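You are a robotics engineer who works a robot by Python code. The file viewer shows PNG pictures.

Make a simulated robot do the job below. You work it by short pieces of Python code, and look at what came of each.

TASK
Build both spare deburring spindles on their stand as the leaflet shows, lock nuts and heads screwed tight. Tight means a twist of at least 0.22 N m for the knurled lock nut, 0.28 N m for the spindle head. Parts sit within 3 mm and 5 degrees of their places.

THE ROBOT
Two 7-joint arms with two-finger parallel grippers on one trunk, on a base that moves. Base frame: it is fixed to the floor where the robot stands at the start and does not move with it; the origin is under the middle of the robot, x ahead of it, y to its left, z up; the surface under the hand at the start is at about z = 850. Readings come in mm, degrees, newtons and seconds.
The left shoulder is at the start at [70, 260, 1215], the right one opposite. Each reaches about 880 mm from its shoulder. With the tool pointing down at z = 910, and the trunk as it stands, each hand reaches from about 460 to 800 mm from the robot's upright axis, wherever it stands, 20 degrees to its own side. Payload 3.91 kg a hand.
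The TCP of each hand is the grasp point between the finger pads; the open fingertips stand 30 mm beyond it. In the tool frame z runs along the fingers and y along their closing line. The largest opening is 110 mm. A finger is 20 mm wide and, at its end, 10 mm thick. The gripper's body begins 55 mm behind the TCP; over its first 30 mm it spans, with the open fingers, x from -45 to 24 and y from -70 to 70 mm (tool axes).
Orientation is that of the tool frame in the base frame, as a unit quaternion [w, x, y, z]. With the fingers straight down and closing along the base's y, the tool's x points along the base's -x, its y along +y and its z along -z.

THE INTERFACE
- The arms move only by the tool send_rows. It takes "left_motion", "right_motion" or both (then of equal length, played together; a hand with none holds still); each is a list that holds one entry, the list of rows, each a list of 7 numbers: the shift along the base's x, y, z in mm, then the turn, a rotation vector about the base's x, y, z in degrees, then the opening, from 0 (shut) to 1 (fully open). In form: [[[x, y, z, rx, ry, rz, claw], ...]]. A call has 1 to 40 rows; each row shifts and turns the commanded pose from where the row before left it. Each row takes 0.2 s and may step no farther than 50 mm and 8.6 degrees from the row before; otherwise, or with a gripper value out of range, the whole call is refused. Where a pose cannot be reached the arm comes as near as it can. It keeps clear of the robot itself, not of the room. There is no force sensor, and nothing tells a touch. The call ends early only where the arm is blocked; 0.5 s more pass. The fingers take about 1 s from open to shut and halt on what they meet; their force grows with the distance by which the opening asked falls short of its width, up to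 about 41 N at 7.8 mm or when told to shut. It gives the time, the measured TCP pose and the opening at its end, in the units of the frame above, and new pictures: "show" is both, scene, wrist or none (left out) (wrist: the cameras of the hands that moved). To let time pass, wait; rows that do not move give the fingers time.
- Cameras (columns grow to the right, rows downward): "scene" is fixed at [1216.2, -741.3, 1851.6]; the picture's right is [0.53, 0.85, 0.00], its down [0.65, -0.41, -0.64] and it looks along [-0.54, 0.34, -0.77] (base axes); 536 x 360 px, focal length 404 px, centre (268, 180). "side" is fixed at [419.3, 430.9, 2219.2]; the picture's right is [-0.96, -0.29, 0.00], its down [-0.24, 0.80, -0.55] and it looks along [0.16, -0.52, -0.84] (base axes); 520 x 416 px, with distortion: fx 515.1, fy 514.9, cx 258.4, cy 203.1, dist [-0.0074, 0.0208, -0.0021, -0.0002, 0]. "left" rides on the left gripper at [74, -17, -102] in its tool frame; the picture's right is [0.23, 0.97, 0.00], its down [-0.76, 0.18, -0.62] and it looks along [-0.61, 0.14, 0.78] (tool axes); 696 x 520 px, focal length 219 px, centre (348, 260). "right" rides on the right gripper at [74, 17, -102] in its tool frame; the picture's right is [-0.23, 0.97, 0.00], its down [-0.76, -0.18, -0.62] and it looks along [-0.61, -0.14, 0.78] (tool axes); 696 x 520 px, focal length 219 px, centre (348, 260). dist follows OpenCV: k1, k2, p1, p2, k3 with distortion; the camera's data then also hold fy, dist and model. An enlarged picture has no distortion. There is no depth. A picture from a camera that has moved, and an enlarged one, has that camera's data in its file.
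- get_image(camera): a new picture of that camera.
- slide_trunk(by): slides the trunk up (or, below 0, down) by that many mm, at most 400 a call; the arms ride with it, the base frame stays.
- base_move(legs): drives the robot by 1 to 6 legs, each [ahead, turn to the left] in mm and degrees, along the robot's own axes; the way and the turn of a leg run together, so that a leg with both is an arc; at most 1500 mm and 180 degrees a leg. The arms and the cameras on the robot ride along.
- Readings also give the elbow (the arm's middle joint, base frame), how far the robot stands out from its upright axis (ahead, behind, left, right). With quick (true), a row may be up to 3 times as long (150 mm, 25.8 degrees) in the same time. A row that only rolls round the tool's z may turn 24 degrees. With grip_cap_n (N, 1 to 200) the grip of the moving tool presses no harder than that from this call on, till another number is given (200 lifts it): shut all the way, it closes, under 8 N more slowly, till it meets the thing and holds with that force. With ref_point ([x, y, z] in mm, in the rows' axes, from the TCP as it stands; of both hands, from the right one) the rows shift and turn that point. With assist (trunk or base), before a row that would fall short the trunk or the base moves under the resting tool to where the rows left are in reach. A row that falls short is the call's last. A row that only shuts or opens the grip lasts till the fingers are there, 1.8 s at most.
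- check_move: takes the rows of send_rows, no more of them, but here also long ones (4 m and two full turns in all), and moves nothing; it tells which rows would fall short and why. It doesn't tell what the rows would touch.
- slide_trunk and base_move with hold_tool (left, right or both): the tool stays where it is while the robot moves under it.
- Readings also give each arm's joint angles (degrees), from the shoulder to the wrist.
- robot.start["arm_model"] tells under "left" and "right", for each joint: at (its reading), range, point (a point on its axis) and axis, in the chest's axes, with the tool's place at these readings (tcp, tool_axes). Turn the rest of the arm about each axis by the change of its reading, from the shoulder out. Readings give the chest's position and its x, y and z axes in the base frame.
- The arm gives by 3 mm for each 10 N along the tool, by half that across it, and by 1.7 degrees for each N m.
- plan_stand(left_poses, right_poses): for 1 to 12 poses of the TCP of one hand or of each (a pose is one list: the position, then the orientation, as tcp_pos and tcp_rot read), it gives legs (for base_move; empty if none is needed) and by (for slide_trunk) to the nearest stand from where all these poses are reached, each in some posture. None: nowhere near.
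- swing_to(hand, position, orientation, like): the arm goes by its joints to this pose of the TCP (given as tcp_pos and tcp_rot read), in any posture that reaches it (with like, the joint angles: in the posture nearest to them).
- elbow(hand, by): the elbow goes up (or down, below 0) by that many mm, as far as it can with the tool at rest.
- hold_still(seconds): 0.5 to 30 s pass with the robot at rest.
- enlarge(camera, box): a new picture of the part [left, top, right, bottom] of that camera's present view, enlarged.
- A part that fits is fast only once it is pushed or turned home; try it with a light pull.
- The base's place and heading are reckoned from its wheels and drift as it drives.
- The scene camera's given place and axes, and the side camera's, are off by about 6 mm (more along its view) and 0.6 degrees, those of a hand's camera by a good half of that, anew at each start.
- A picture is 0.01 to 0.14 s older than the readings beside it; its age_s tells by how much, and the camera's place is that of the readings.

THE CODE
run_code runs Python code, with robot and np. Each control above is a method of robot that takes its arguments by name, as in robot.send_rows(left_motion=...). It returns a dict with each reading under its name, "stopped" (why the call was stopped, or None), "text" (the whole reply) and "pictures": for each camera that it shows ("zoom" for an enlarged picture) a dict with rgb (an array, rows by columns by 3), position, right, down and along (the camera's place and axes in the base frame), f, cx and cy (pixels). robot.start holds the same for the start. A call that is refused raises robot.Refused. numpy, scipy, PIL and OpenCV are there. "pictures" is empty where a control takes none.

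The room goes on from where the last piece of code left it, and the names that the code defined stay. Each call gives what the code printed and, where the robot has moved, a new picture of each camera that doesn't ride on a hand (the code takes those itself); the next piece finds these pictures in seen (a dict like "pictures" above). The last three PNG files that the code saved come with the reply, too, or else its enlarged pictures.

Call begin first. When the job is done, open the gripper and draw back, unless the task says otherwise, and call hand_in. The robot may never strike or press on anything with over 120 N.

Request:
begin()

```text
The code runs in /workdir/runs/start0.
clock: 0.0
left_tcp_pos: [382.7, -58.6, 1216.1]
left_tcp_rot: [0.0, 0.0, 1.0, 0.0]
left_finger_gap: 109.9
left_joint angles: [146.5, -6.7, -108.2, 98.8, -51.8, 51.1, -155.5]
left_elbow: [282.4, 188.4, 1521.4]
right_tcp_pos: [346.8, -529.5, 1180.2]
right_tcp_rot: [0.0, 0.0, 1.0, 0.001]
right_finger_gap: 109.9
right_joint angles: [0.5, 128.6, 5.6, 113.9, -77.3, 37.3, 119.9]
right_elbow: [97.5, -553.1, 1453.1]
trunk travel left (down, up): [-725.0, 215.0]
robot x, y, heading: [-2.4, 2.5, -0.0]
stands out: [435.0, 284.0, 323.0, 636.0]
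chest position: [-0.0, -0.7, 1215.2]
chest axes: [[1.0, 0.0, -0.0001], [0.0, 1.0, 0.0003], [0.0001, -0.0003, 1.0]]
at 0 s; pictures: scene, side
```

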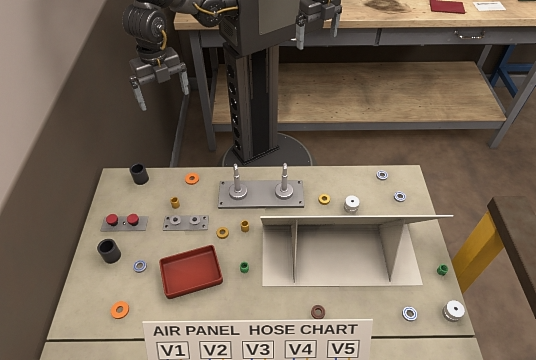

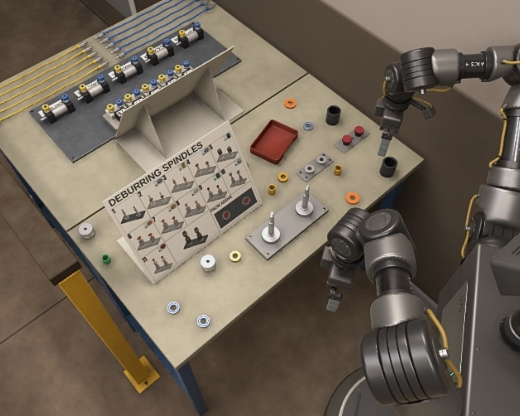

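```python
from PIL import Image
def sv(p,name):
    Image.fromarray(p['rgb'] if isinstance(p,dict) else p).save(name)
r=robot.enlarge(camera='side',box=[100,120,270,290])
print(r['text'])
sv(r['pictures']['zoom'],'leaf.png')
print({k:v for k,v in r['pictures']['zoom'].items() if k!='rgb'}, r['pictures']['zoom']['rgb'].shape)
print(robot.start.keys())
print(robot.start['arm_model'])
r=robot.get_image(camera='left'); sv(r['pictures']['left'],'l.png')
r=robot.get_image(camera='right'); sv(r['pictures']['right'],'r.png')
```

```text
2.45 times; it has an f, cx and cy of its own
{'position': array([ 419.3,  430.9, 2219.2]), 'right': array([-0.9581, -0.2863,  0.    ]), 'down': array([-0.2399,  0.8027, -0.546 ]), 'along': array([ 0.1563, -0.5231, -0.8378]), 'f': 1262.7, 'cx': 440.1, 'cy': 203.5, 'age_s': 0.059} (417, 520, 3)
dict_keys(['stopped', 'text', 'clock', 'left_tcp_pos', 'left_tcp_rot', 'left_finger_gap', 'left_joint angles', 'left_elbow', 'right_tcp_pos', 'right_tcp_rot', 'right_finger_gap', 'right_joint angles', 'right_elbow', 'trunk travel left (down, up)', 'robot x, y, heading', 'stands out', 'chest position', 'chest axes', 'pictures', 'arm_model'])
{'left': {'at': [146.53, -6.72, -108.18, 98.79, -51.77, 51.1, -155.52], 'range': [[-66.0, 170.0], [-23.0, 147.0], [-147.0, 147.0], [2.0, 144.0], [-84.0, 84.0], [-115.0, 115.0], [-172.0, 172.0]], 'point': [[69.9, 188.1, 0.0], [69.9, 260.5, 0.0], [132.0, 247.2, 94.1], [283.2, 187.0, 305.3], [327.2, -33.3, 239.4], [382.1, -58.3, 190.8], [382.1, -58.4, 135.8]], 'axis': [[0.0, -1.0, 0.0003], [-0.8343, 0.0001, 0.5514], [-0.5476, 0.1168, -0.8286], [0.8127, 0.3097, -0.4935], [-0.5716, 0.2596, -0.7784], [0.4142, 0.9102, -0.0006], [-0.0001, 0.0007, 1.0]], 'slides': [False, False, False, False, False, False, False], 'tcp': [382.1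, -58.5, 0.8], 'tool_axes': [[-1.0, -0.0001, -0.0001], [-0.0001, 1.0, -0.0007], [0.0001, -0.0007, -1.0]]}, 'right': {'at': [0.47, 128.63, 5.61, 113.86, -77.32, 37.27, 119.91], 'range': [[-66.0, 170.0], [-23.0, 147.0], [-147.0, 147.0], [2.0, 144.0], [-84.0, 84.0], [-115.0, 115.0], [-172.0, 172.0]], 'point': [[69.9, -187.5, 0.1], [69.9, -259.8, 0.1], [69.3, -348.5, 71.0], [98.7, -553.5, 239.1], [322.6, -488.6, 217.2], [346.0, -529.3, 155.5], [346.0, -529.3, 100.5]], 'axis': [[0.0, -1.0, 0.0003], [-1.0, 0.0, -0.0084], [-0.0052, -0.781, 0.6245], [-0.1043, 0.6215, 0.7764], [0.3975, -0.6896, 0.6054], [0.8666, 0.4991, -0.0005], [-0.0005, -0.0001, -1.0]], 'slides': [False, False, False, False, False, False, False], 'tcp': [345.9, -529.3, -34.5], 'tool_axes': [[-1.0, -0.0006, 0.0005], [-0.0006, 1.0, -0.0001], [-0.0005, -0.0001, -1.0]]}}
at 0 s; pictures: leaf.png, l.png, r.png
```

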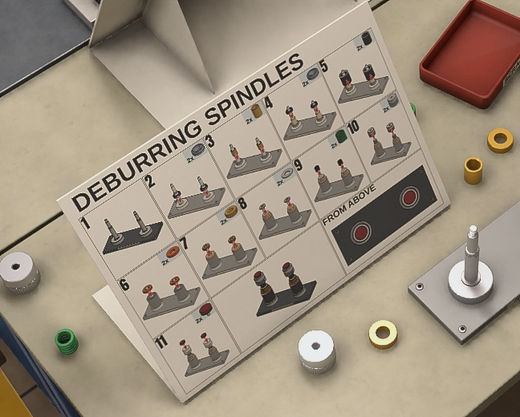

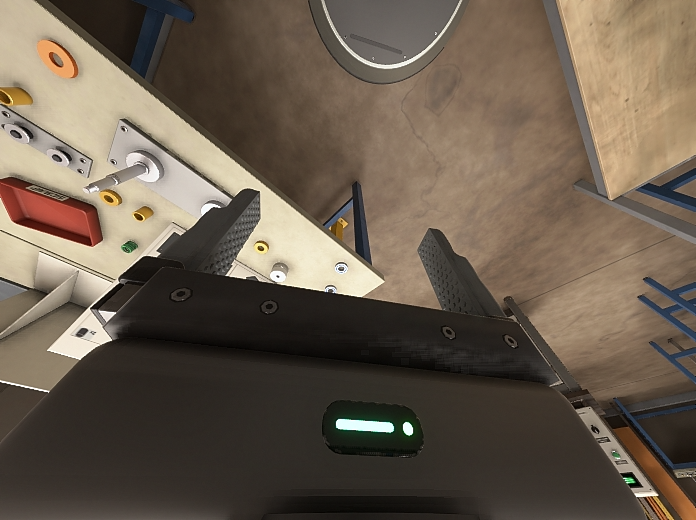

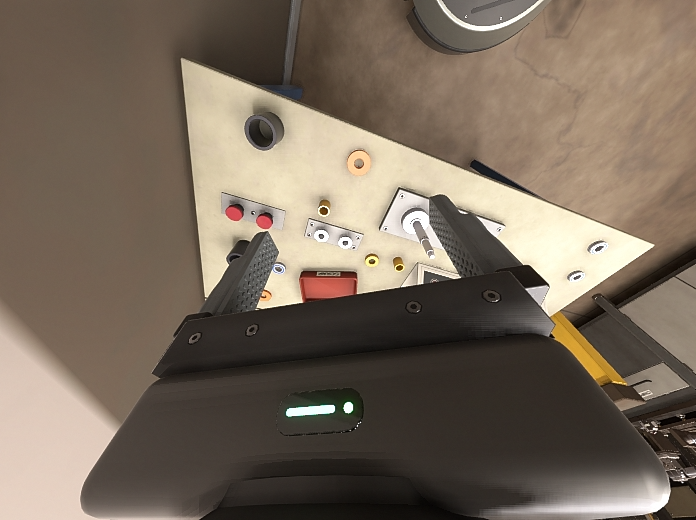

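```python
for i,b in enumerate([[110,160,190,224],[165,130,245,194],[125,210,205,274]]):
    r=robot.enlarge(camera='side',box=b)
    im=Image.fromarray(r['pictures']['zoom']['rgb']); im=im.resize((im.width*2,im.height*2),Image.LANCZOS); im.save(f'z{i}.png')
```

```text
at 0 s; pictures: z0.png, z1.png, z2.png
```

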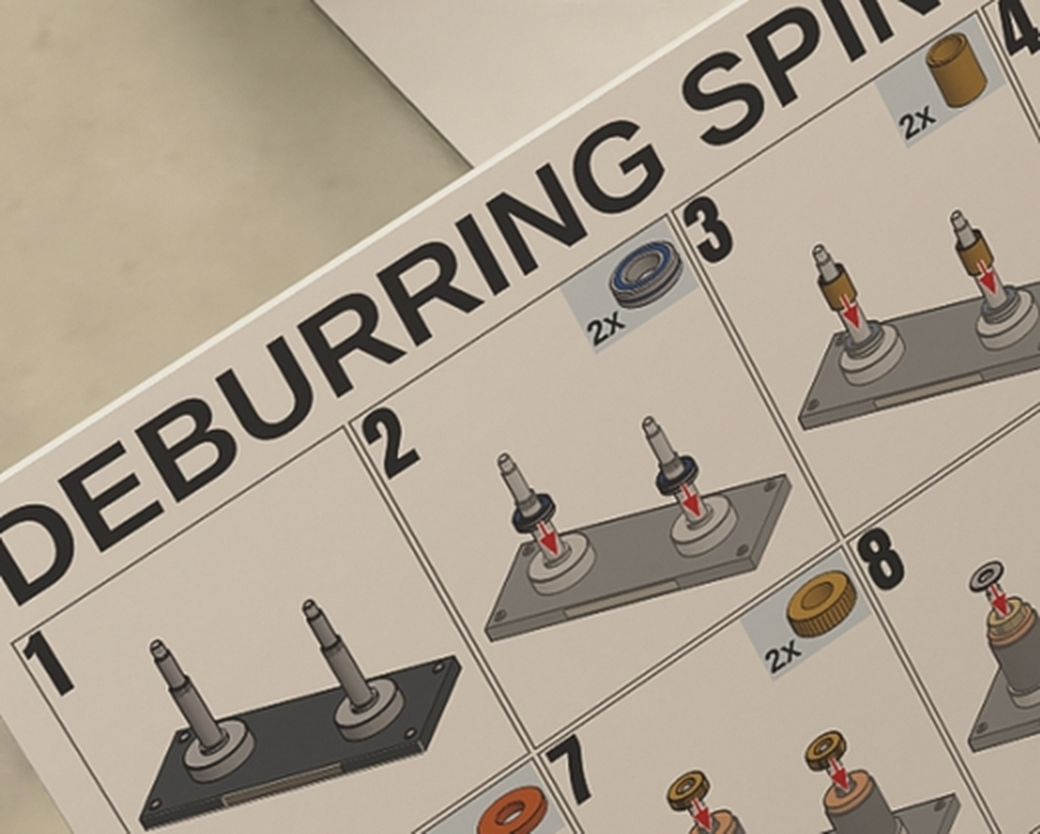

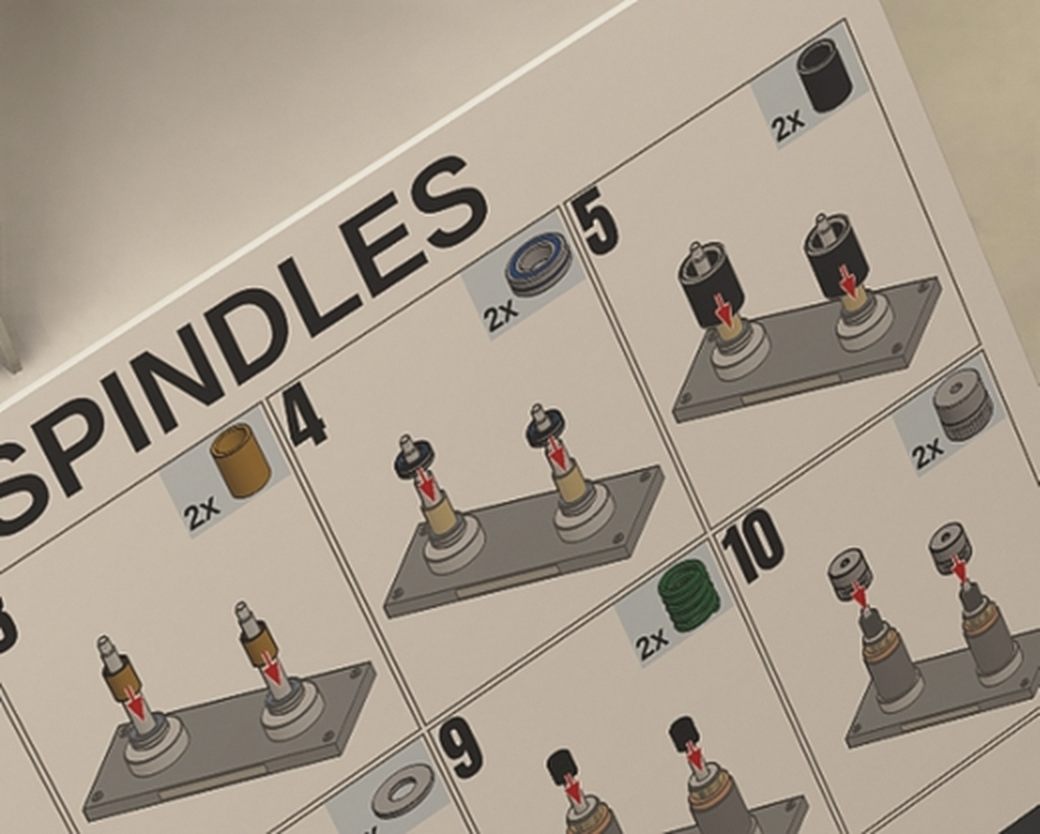

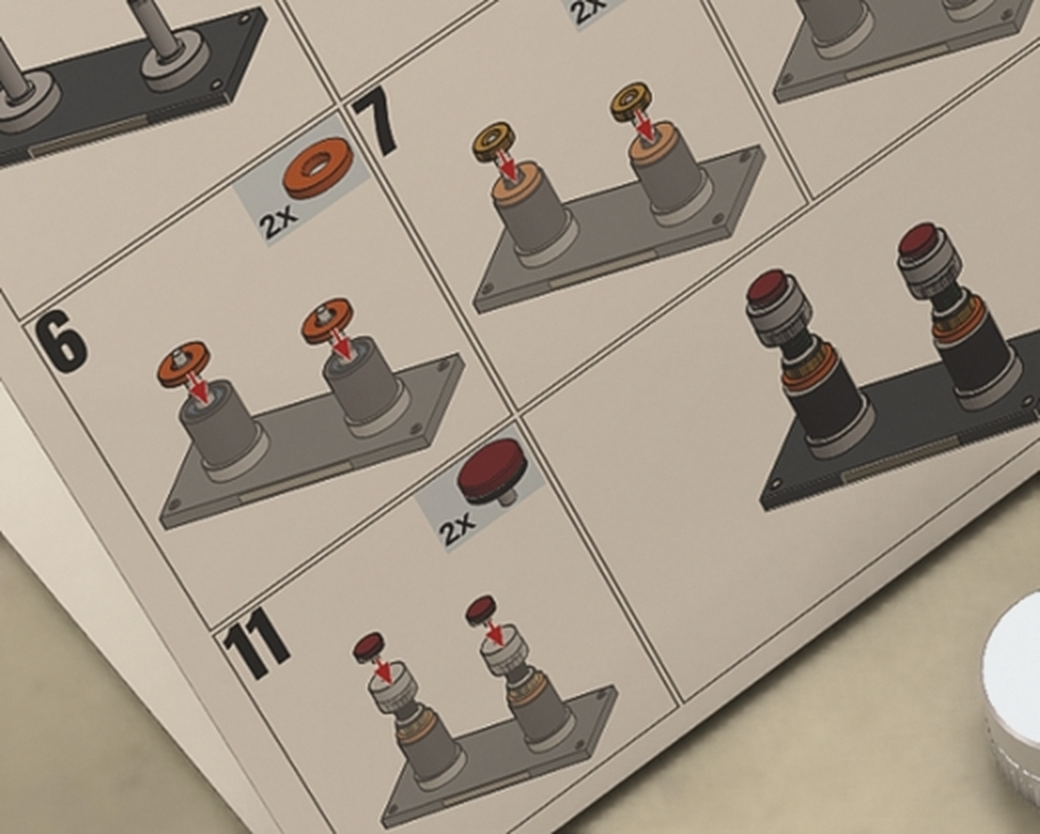

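```python
def zoom(cam,box,name,s=2):
    r=robot.enlarge(camera=cam,box=[int(v) for v in box])
    p=r['pictures']['zoom']
    im=Image.fromarray(p['rgb']); im=im.resize((int(im.width*s),int(im.height*s)),Image.LANCZOS); im.save(name)
    return p
zoom('side',[180,165,270,237],'z0.png')
zoom('side',[240,90,410,226],'z1.png')
zoom('scene',[80,150,280,330],'z2.png')
```

```text
at 0 s; pictures: z0.png, z1.png, z2.png
```

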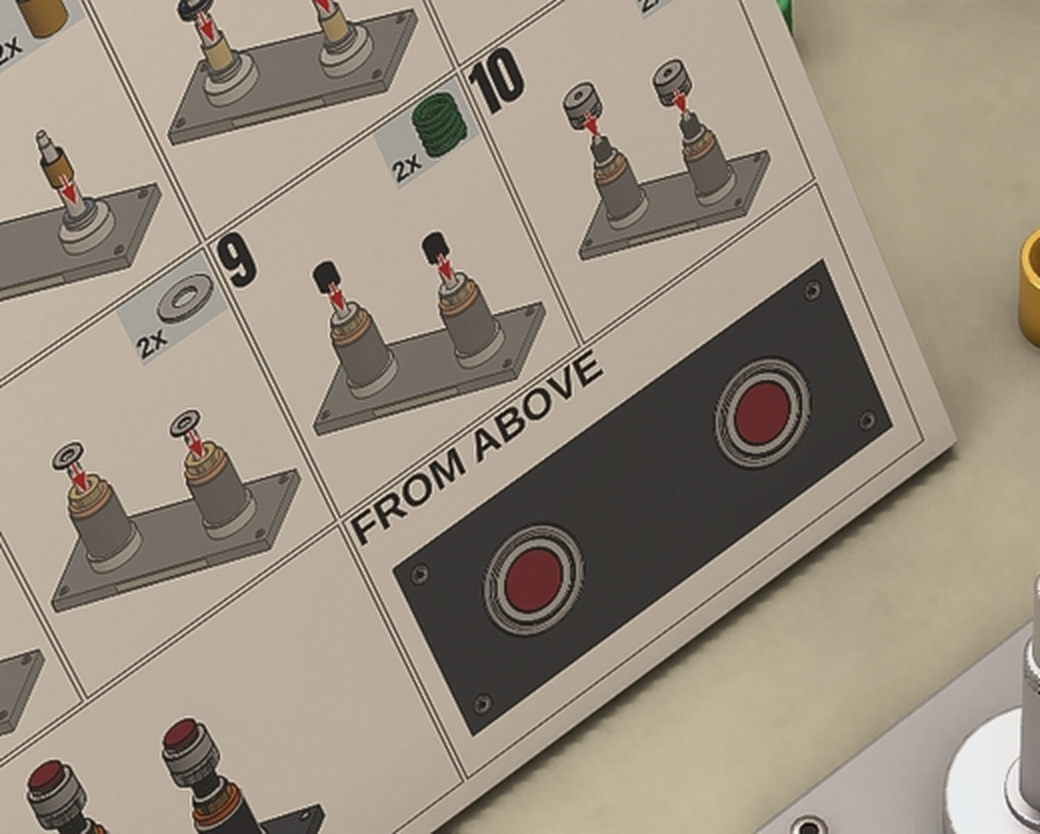

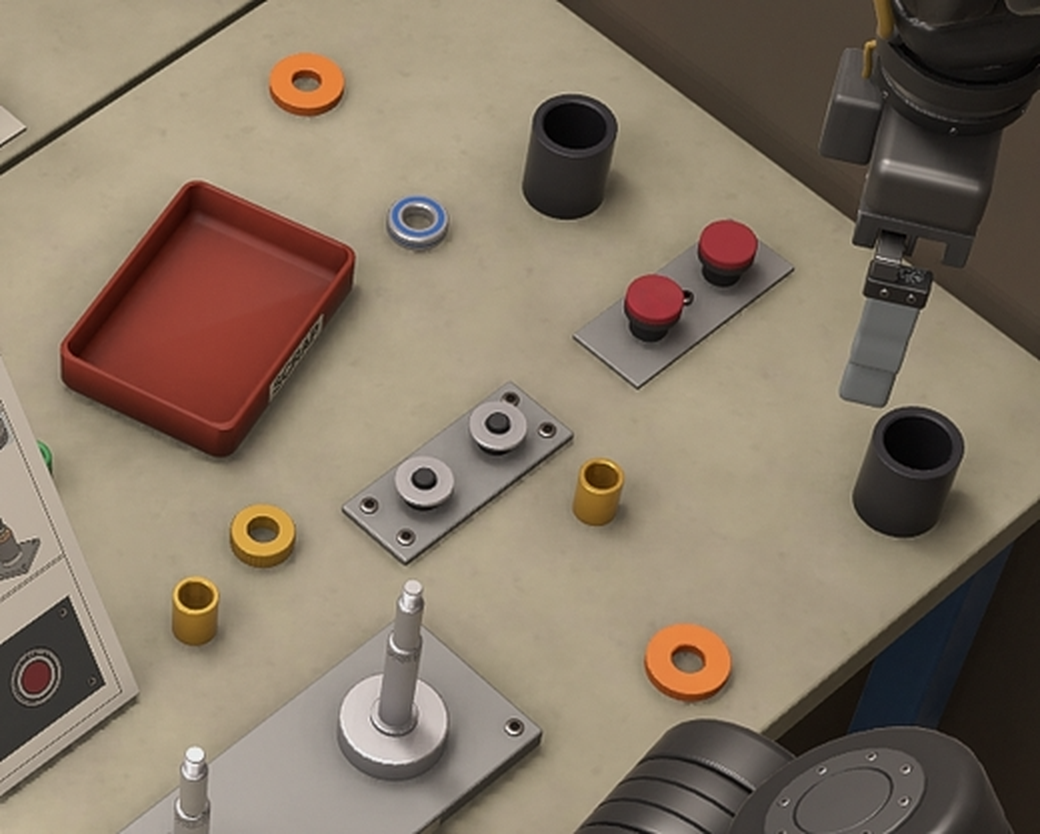

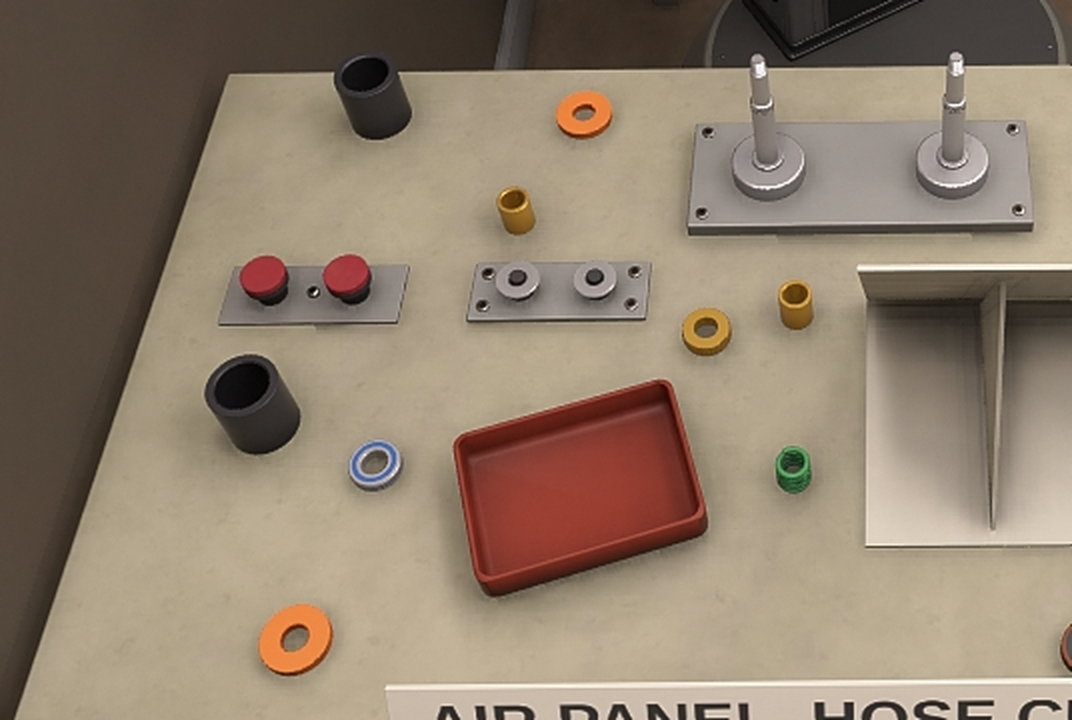

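```python
zoom('scene',[280,150,480,330],'z0.png')
zoom('side',[60,200,260,360],'z1.png')
zoom('side',[240,170,330,262],'z2.png')
```

```text
at 0 s; pictures: z0.png, z1.png, z2.png
```

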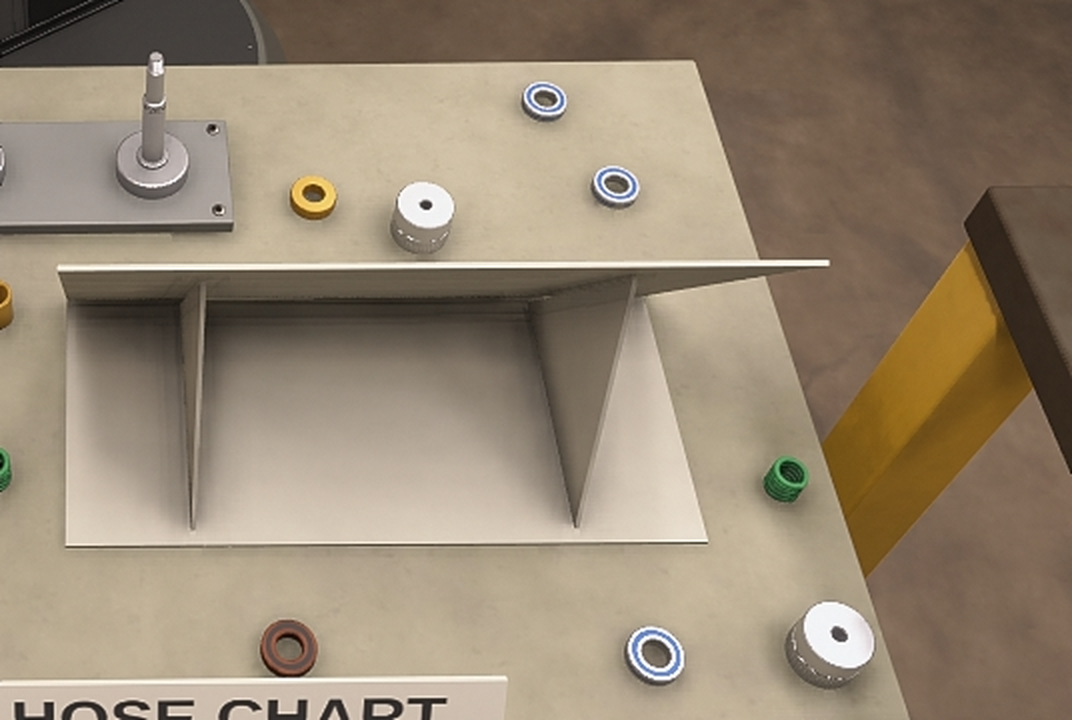

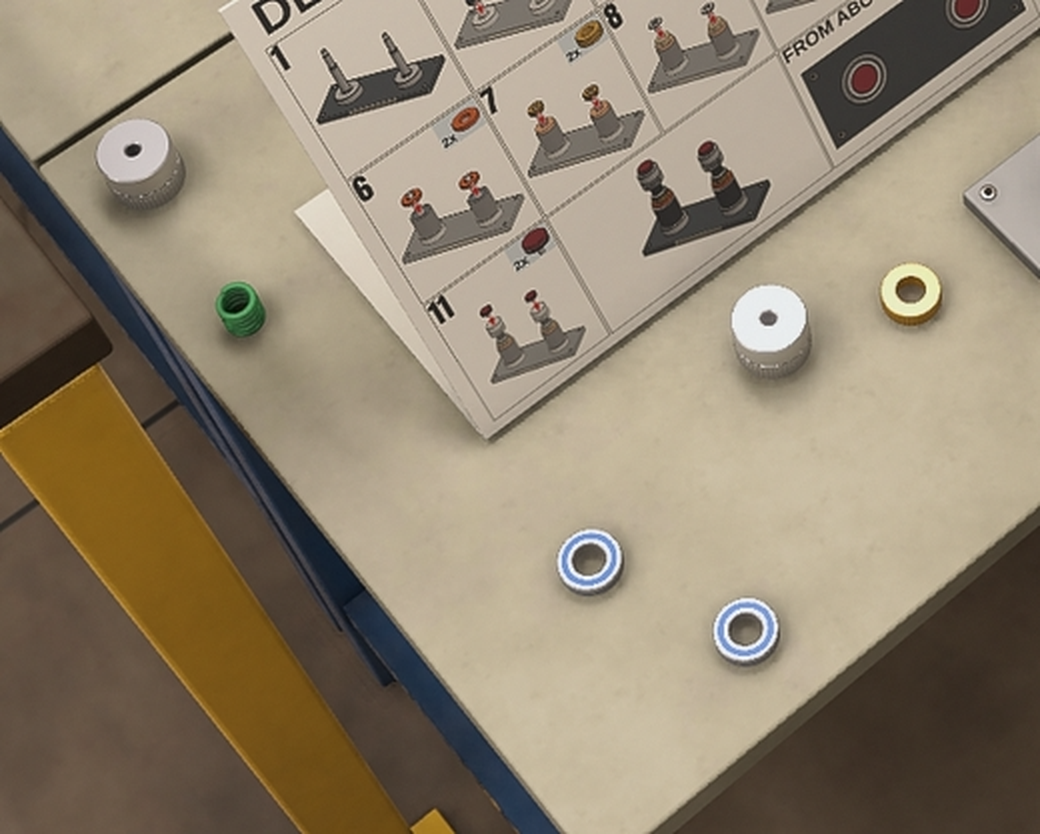

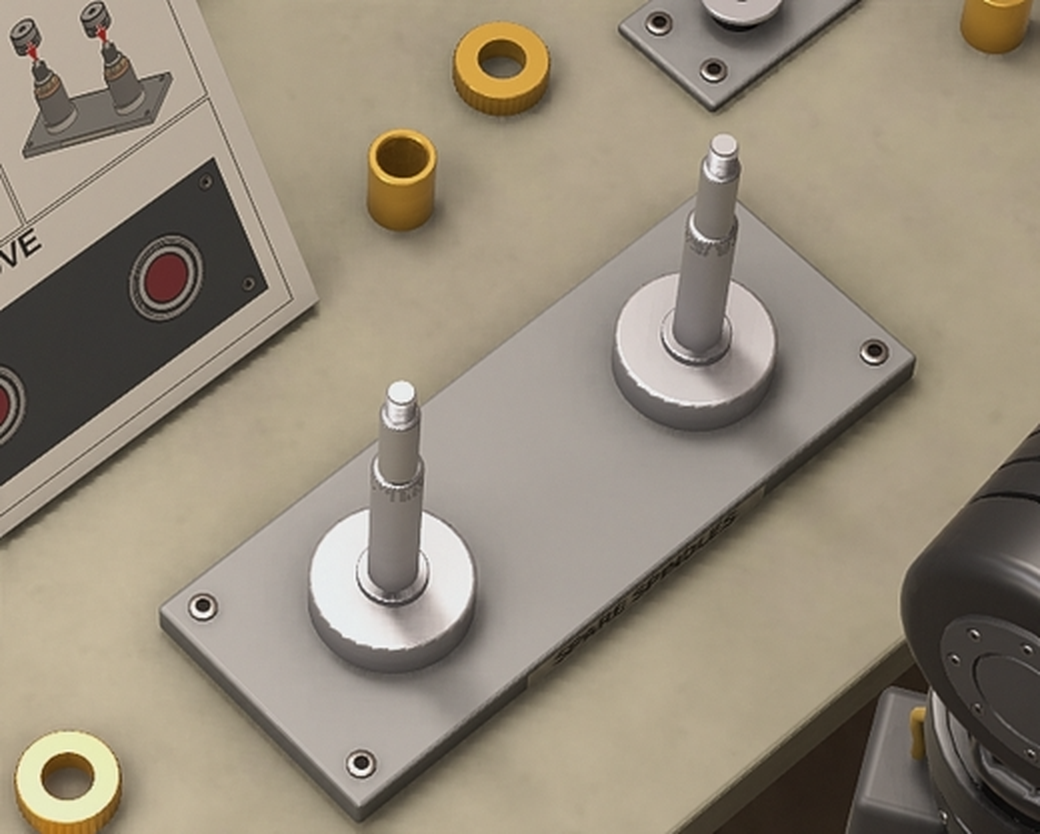

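```python
import cv2
from scipy.spatial.transform import Rotation as Rot
def ray(p,u,v):
    d=np.array(p['along'])+np.array(p['right'])*(u-p['cx'])/p['f']+np.array(p['down'])*(v-p['cy'])/p['f']
    return np.array(p['position'],float),d/np.linalg.norm(d)
def onz(p,u,v,z):
    o,d=ray(p,u,v); return o+d*(z-o[2])/d[2]
def proj(p,X):
    X=np.asarray(X,float)-np.array(p['position'])
    z=X@np.array(p['along'])
    return np.stack([p['cx']+p['f']*(X@np.array(p['right']))/z,p['cy']+p['f']*(X@np.array(p['down']))/z],-1)
def tri(rays):
    A=np.zeros((3,3));b=np.zeros(3)
    for o,d in rays:
        M=np.eye(3)-np.outer(d,d);A+=M;b+=M@o
    X=np.linalg.solve(A,b)
    return X,[float(np.linalg.norm(np.cross(X-o,d))) for o,d in rays]
S=robot.start['pictures']['scene']; D=robot.start['pictures']['side']
print({k:v for k,v in S.items() if k!='rgb'});print({k:v for k,v in D.items() if k!='rgb'})
sa=robot.enlarge(camera='scene',box=[80,150,280,330])['pictures']['zoom']
sb=robot.enlarge(camera='scene',box=[280,150,480,330])['pictures']['zoom']
da=robot.enlarge(camera='side',box=[240,90,410,226])['pictures']['zoom']
db=robot.enlarge(camera='side',box=[60,200,260,360])['pictures']['zoom']
dc=robot.enlarge(camera='side',box=[240,170,330,262])['pictures']['zoom']
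h=lambda u,v:((u+.5)/2-.5,(v+.5)/2-.5)
pairs={'tipR':(sa,(757,59),dc,(724,146)),'tipL':(sa,(956,57),dc,(401,391)),
'or1':(sa,(584,112),da,(688,658)),'or2':(sa,(295,636),da,(307,80)),
'sl1':(sa,(367,74),da,(918,440)),'sl2':(sa,(243,381),da,(574,123)),
'sp1':(sa,(513,196),da,(601,474)),'sp2':(sa,(795,291),da,(196,593)),
'nut1':(sa,(706,327),da,(263,529)),'nut2':(sb,(313,193),db,(911,289)),
'b1':(sa,(374,463),da,(417,217)),'b2':(sb,(545,98),db,(746,628)),'b3':(sb,(616,184),db,(590,559)),
'h1':(sb,(426,204),db,(768,317)),'h2':(sb,(839,634),db,(132,150)),
'spr2':(sb,(790,471),db,(238,298)),
'w1':(sa,(517,277),da,(498,423)),'w2':(sa,(595,277),da,(424,478)),
'pad1':(sa,(262,273),da,(728,243)),'pad2':(sa,(346,271),da,(654,298)),
}
P0={}
for k,(a,ua,b,ub) in pairs.items():
    X,e=tri([ray(a,*h(*ua)),ray(b,*h(*ub))]);P0[k]=X;print(k,X.round(1),np.round(e,1))
for k,a,u,z in [('spr1',sa,(793,461),872),('b4',sb,(655,653),858),('rust',sb,(289,646),858),('cornerNL',sb,(694,61),850),('cornerNR',sa,(230,74),850),('leafbaseL',sb,(707,542),850),('leafbaseR',sb,(66,546),850)]:
    P0[k]=onz(a,*h(*u),z);print(k,P0[k].round(1))
X,e=tri([ray(sb,*h(829,263)),ray(D,102,200)]);print('leaf top L',X,e)
X,e=tri([ray(sb,*h(58,268)),ray(D,223,122)]);print('leaf top R',X,e)
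print(onz(D,154,284,850),onz(D,262,205,850))
X,e=tri([ray(S,143,321),ray(D,232,47)]);print('chart top R',X,e)
X,e=tri([ray(S,373,319),ray(D,114,122)]);print('chart top L',X,e)
```

```text
{'position': array([1216.2, -741.3, 1851.6]), 'right': array([0.5304, 0.8477, 0.    ]), 'down': array([ 0.6538, -0.4091, -0.6365]), 'along': array([-0.5396,  0.3376, -0.7713]), 'f': 404.0, 'cx': 268.0, 'cy': 180.0, 'age_s': 0.095}
{'position': array([ 419.3,  430.9, 2219.2]), 'right': array([-0.9581, -0.2863,  0.    ]), 'down': array([-0.2399,  0.8027, -0.546 ]), 'along': array([ 0.1563, -0.5231, -0.8378]), 'f': 515.1, 'cx': 258.4, 'cy': 203.1, 'fy': 514.9, 'dist': array([-0.0074,  0.0208, -0.0021, -0.0002,  0.    ]), 'model': 'radial', 'age_s': 0.059}
tipR [ 528.1 -420.8 1007.3] [1.4 1.4]
tipL [ 601.2 -302.6 1008.7] [1.6 1.6]
or1 [ 394.8 -512.9  873. ] [2. 2.]
or2 [ 685.7 -847.8  873.8] [3. 3.]
sl1 [ 307.7 -649.   917.7] [3.2 3.2]
sl2 [ 525.2 -814.3  920.6] [2.7 2.7]
sp1 [ 460.9 -597.5  897.2] [1.9 1.9]
sp2 [ 644.  -463.2  897.7] [2.1 2.1]
nut1 [ 624.8 -526.   877.8] [2.3 2.3]
nut2 [ 683.7 -210.7  878.8] [1.8 1.8]
b1 [ 599.  -763.4  874.1] [2.6 2.6]
b2 [705.2   1.6 878.2] [2.1 2.1]
b3 [797.5 -10.8 877.4] [2.2 2.2]
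h1 [ 748.7 -160.3  903.2] [1.9 1.9]
h2 [1131.3 -156.8  903.2] [1.9 1.9]
spr2 [1037.5  -92.2  892.4] [2.5 2.5]
w1 [ 521.2 -623.   886.8] [2.1 2.1]
w2 [ 550.7 -575.8  886.9] [2.4 2.4]
pad1 [ 426.6 -776.7  893.9] [2.1 2.1]
pad2 [ 457.9 -725.2  895.2] [1.9 1.9]
spr1 [ 747.5 -523.5  872. ]
b4 [1076.2 -234.9  858. ]
rust [ 950.9 -426.7  858. ]
cornerNL [727.4 156.4 850. ]
cornerNR [ 185.9 -736.1  850. ]
leafbaseL [1038.7 -147.9  850. ]
leafbaseR [ 816.3 -508.7  850. ]
leaf top L [1006.34143138 -142.71760305 1131.73563062] [2.554519586366288, 2.5545195863665002]
leaf top R [ 793.10689016 -489.55359948 1126.17818252] [6.0040333313174, 6.004033331317167]
[883.05022058 -71.68452879 850.        ] [ 661.76567503 -420.37686501  850.        ]
chart top R [ 870.3636274  -790.01531465 1127.80271882] [0.6986050647877139, 0.6986050647879445]
chart top L [1093.47503921 -419.06288879 1105.00901884] [13.036197907098003, 13.03619790709821]
at 0 s; pictures: 016_zoom.png, 017_zoom.png, 018_zoom.png
```

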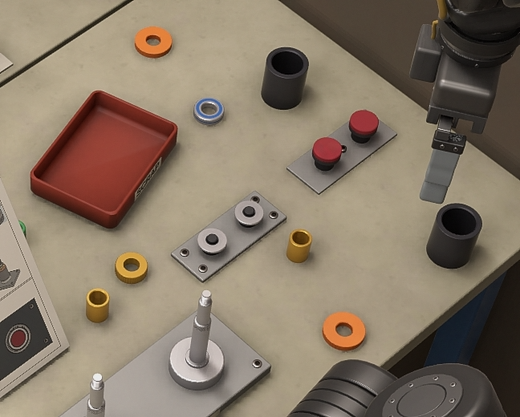

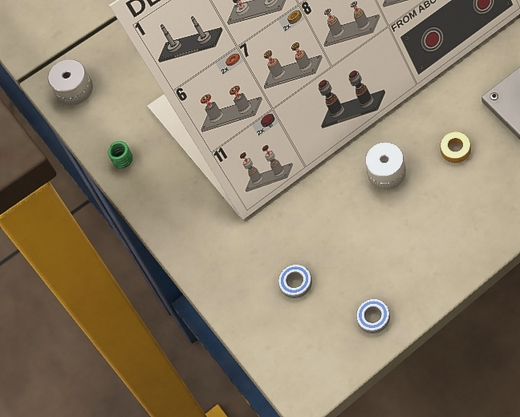

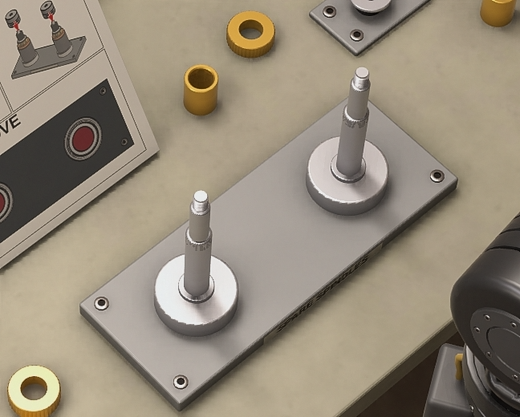

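```python
U=np.array([0.848,-0.530,0]);V=np.array([0.530,0.848,0])
uv=lambda X:np.array([X@U,X@V,X[2]]).round(0)
for k,X in P0.items(): print(k,uv(X))
print('wall',uv(onz(S,184,130,0)),uv(onz(S,180,160,0)))
R0=robot.get_image(camera='right')['pictures']['right'];L0=robot.get_image(camera='left')['pictures']['left']
print('wall r',uv(onz(R0,297,10,0)),uv(onz(R0,288,80,0)))
print('bench behind',uv(onz(S,203,42,850)),uv(onz(S,500,30,850)))
print('yellow table corner',[uv(onz(S,492,198,z)) for z in (750,850,950)])
X,e=tri([ray(S,492,197),ray(D,80,266)]);print(uv(X),e)
print('yellow foot',uv(onz(D,142,375,0)))
zoom('scene',[100,0,400,200],'z0.png')
zoom('left',[250,0,550,320],'z1.png')
zoom('right',[170,0,660,280],'z2.png')
```

```text
tipR [ 671.  -77. 1007.]
tipL [ 670.   62. 1009.]
or1 [ 607. -226.  873.]
or2 [1031. -356.  874.]
sl1 [ 605. -387.  918.]
sl2 [ 877. -412.  921.]
sp1 [ 708. -262.  897.]
sp2 [792. -51. 898.]
nut1 [ 809. -115.  878.]
nut2 [691. 184. 879.]
b1 [ 913. -330.  874.]
b2 [597. 375. 878.]
b3 [682. 414. 877.]
h1 [720. 261. 903.]
h2 [1042.  467.  903.]
spr2 [929. 472. 892.]
w1 [ 772. -252.  887.]
w2 [ 772. -196.  887.]
pad1 [ 773. -433.  894.]
pad2 [ 773. -372.  895.]
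spr1 [911. -48. 872.]
b4 [1037.  371.  858.]
rust [1033.  142.  858.]
cornerNL [534. 518. 850.]
cornerNR [ 548. -526.  850.]
leafbaseL [959. 425. 850.]
leafbaseR [962.   1. 850.]
wall [-533. -539.    0.] [-265. -528.    0.]
wall r [ 349. -555.    0.] [ 573. -553.    0.]
bench behind [-203. -274.  850.] [-303. 1092.  850.]
yellow table corner [array([595., 780., 750.]), array([670., 711., 850.]), array([746., 641., 950.])]
[ 838.  549. 1078.] [4.043996409527312, 4.043996409527626]
yellow foot [887. 574.   0.]
at 0 s; pictures: z0.png, z1.png, z2.png
```

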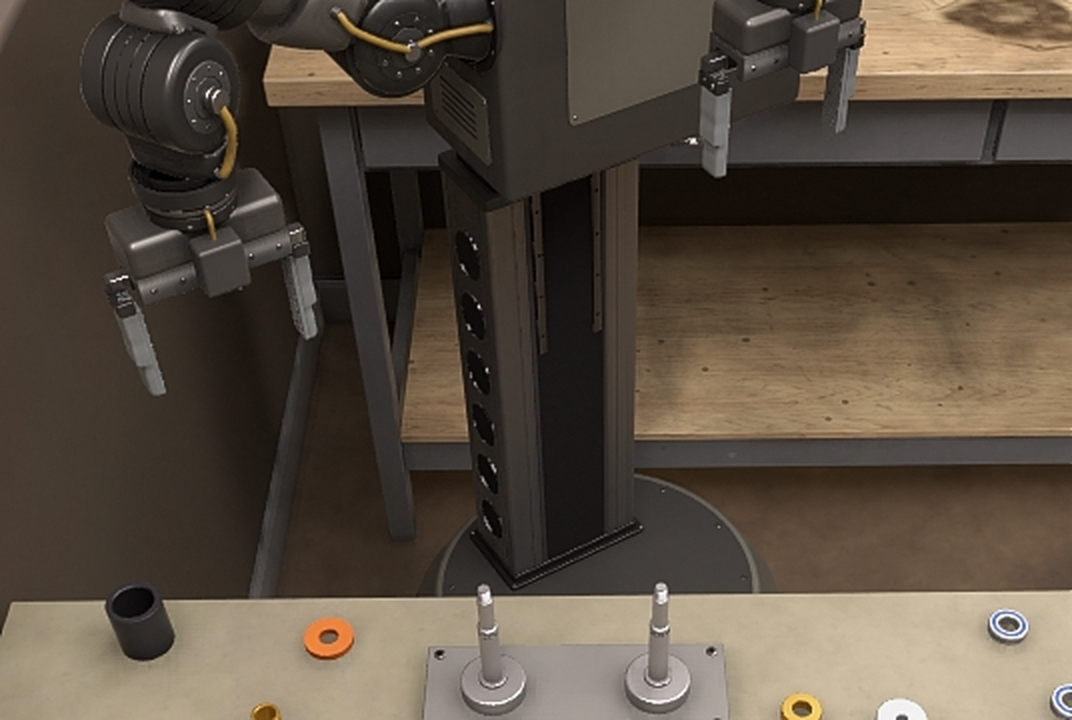

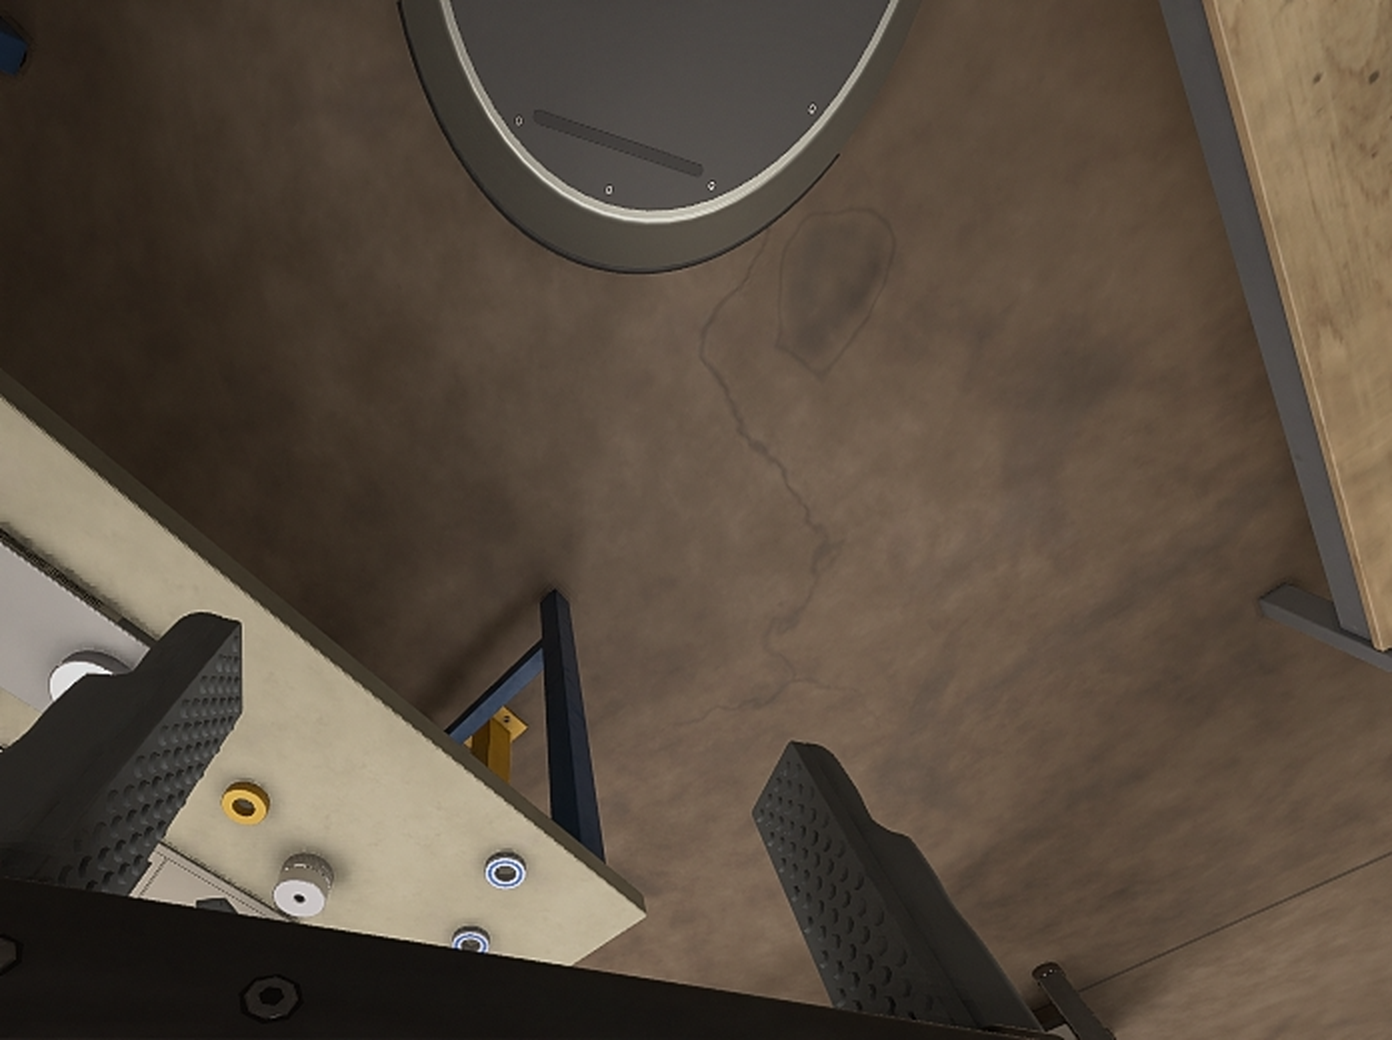

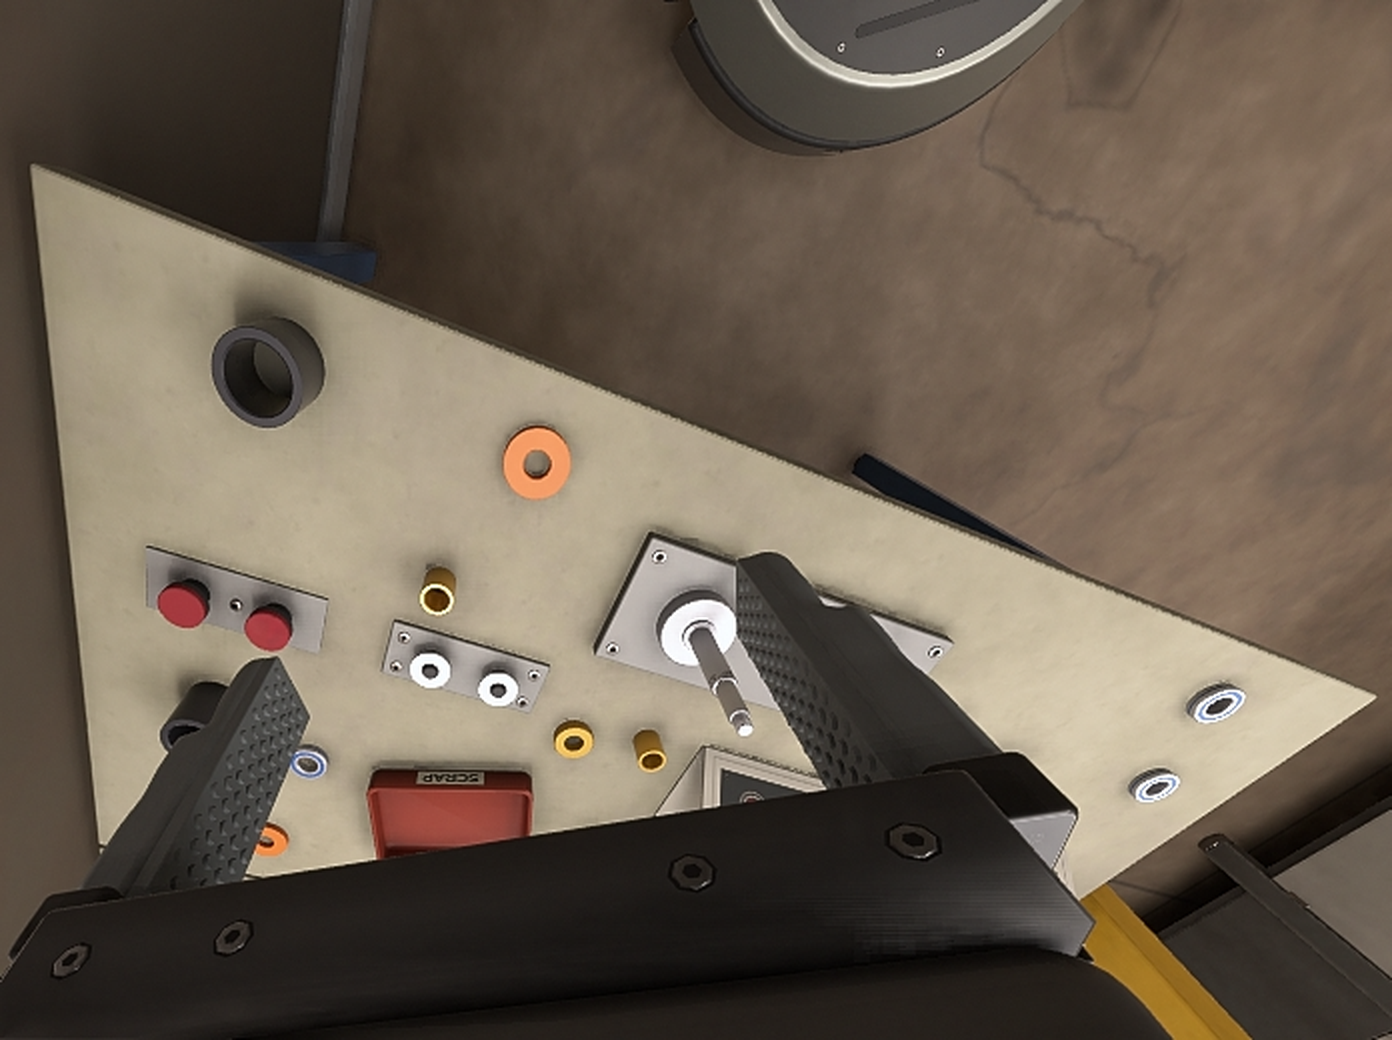

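```python
AM=robot.start['arm_model']
def fk(hand,q):
    m=AM[hand];R=np.eye(3);t=np.zeros(3);pts=[];axs=[]
    for i in range(7):
        a=np.array(m['axis'][i]);a=a/np.linalg.norm(a);p=np.array(m['point'][i])
        pts.append(R@p+t);axs.append(R@a)
        Ri=Rot.from_rotvec(a*np.radians(q[i]-m['at'][i])).as_matrix()
        t=R@(p-Ri@p)+t;R=R@Ri
    return R@np.array(m['tcp'])+t, R@np.array(m['tool_axes']).T, np.array(pts),np.array(axs)
for hand in ('left','right'):
    p,R,pts,axs=fk(hand,[0]*7);print(hand,p.round(1));print(R.round(2));print(pts.round(1));print(axs.round(2))
r=robot.check_move(right_motion=[[[100,100,-100,0,0,0,1]]]);print(r)
r=robot.check_move(right_motion=[[[400,-300,-280,0,0,0,1]]]);print(r)
r=robot.plan_stand(right_poses=[[686,-848,885,0,0,1,0]]);print(r)
```

```text
left [  70.   260.1 -877.9]
[[-1.  0.  0.]
 [ 0.  1. -0.]
 [-0. -0. -1.]]
[[  69.9  188.1    0. ]
 [  69.9  260.5   -0. ]
 [  70.   260.4 -113.6]
 [ 101.1  260.3 -378.4]
 [  70.1  260.2 -610.4]
 [  70.   260.1 -687.9]
 [  70.   260.2 -742.9]]
[[ 0. -1.  0.]
 [ 1. -0.  0.]
 [-0.  0.  1.]
 [ 0. -1.  0.]
 [ 1.  0.  0.]
 [ 0. -1.  0.]
 [-0.  0.  1.]]
right [  70. -260. -878.]
[[-1. -0.  0.]
 [-0.  1. -0.]
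 [-0. -0. -1.]]
[[ 6.990e+01 -1.875e+02  1.000e-01]
 [ 6.990e+01 -2.598e+02  1.000e-01]
 [ 6.990e+01 -2.598e+02 -1.135e+02]
 [ 1.009e+02 -2.599e+02 -3.784e+02]
 [ 7.000e+01 -2.600e+02 -6.105e+02]
 [ 7.000e+01 -2.600e+02 -6.880e+02]
 [ 7.000e+01 -2.600e+02 -7.430e+02]]
[[ 0. -1.  0.]
 [-1.  0. -0.]
 [ 0. -0. -1.]
 [-0. -1.  0.]
 [-1.  0. -0.]
 [-0. -1.  0.]
 [ 0. -0. -1.]]
{'stopped': None, 'text': 'every row is in reach', 'every row is in reach': '', 'pictures': {}}
{'stopped': None, 'text': 'right hand would fall short: row 1 (row 1: joint 1 at its end (1 is at the shoulder); short by 249.0 mm and 0.0 degrees; no clear posture reaches the last pose from here; it does with the base 450.0 mm ahead and 0.0 to the left; with assist the robot looks for a place from which the rows are in reach)', 'right hand would fall short': 'row 1 (row 1: joint 1 at its end (1 is at the shoulder); short by 249.0 mm and 0.0 degrees; no clear posture reaches the last pose from here; it does with the base 450.0 mm ahead and 0.0 to the left; with assist the robot looks for a place from which the rows are in reach)', 'pictures': {}}
{'stopped': None, 'text': 'legs: [[0.0, -45.0], [318.2, 0.0], [0.0, 45.0]]\nby: 0.0', 'legs': [[0.0, -45.0], [318.2, 0.0], [0.0, 45.0]], 'by': 0.0, 'pictures': {}}
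at 0 s; pictures: scene, side
```

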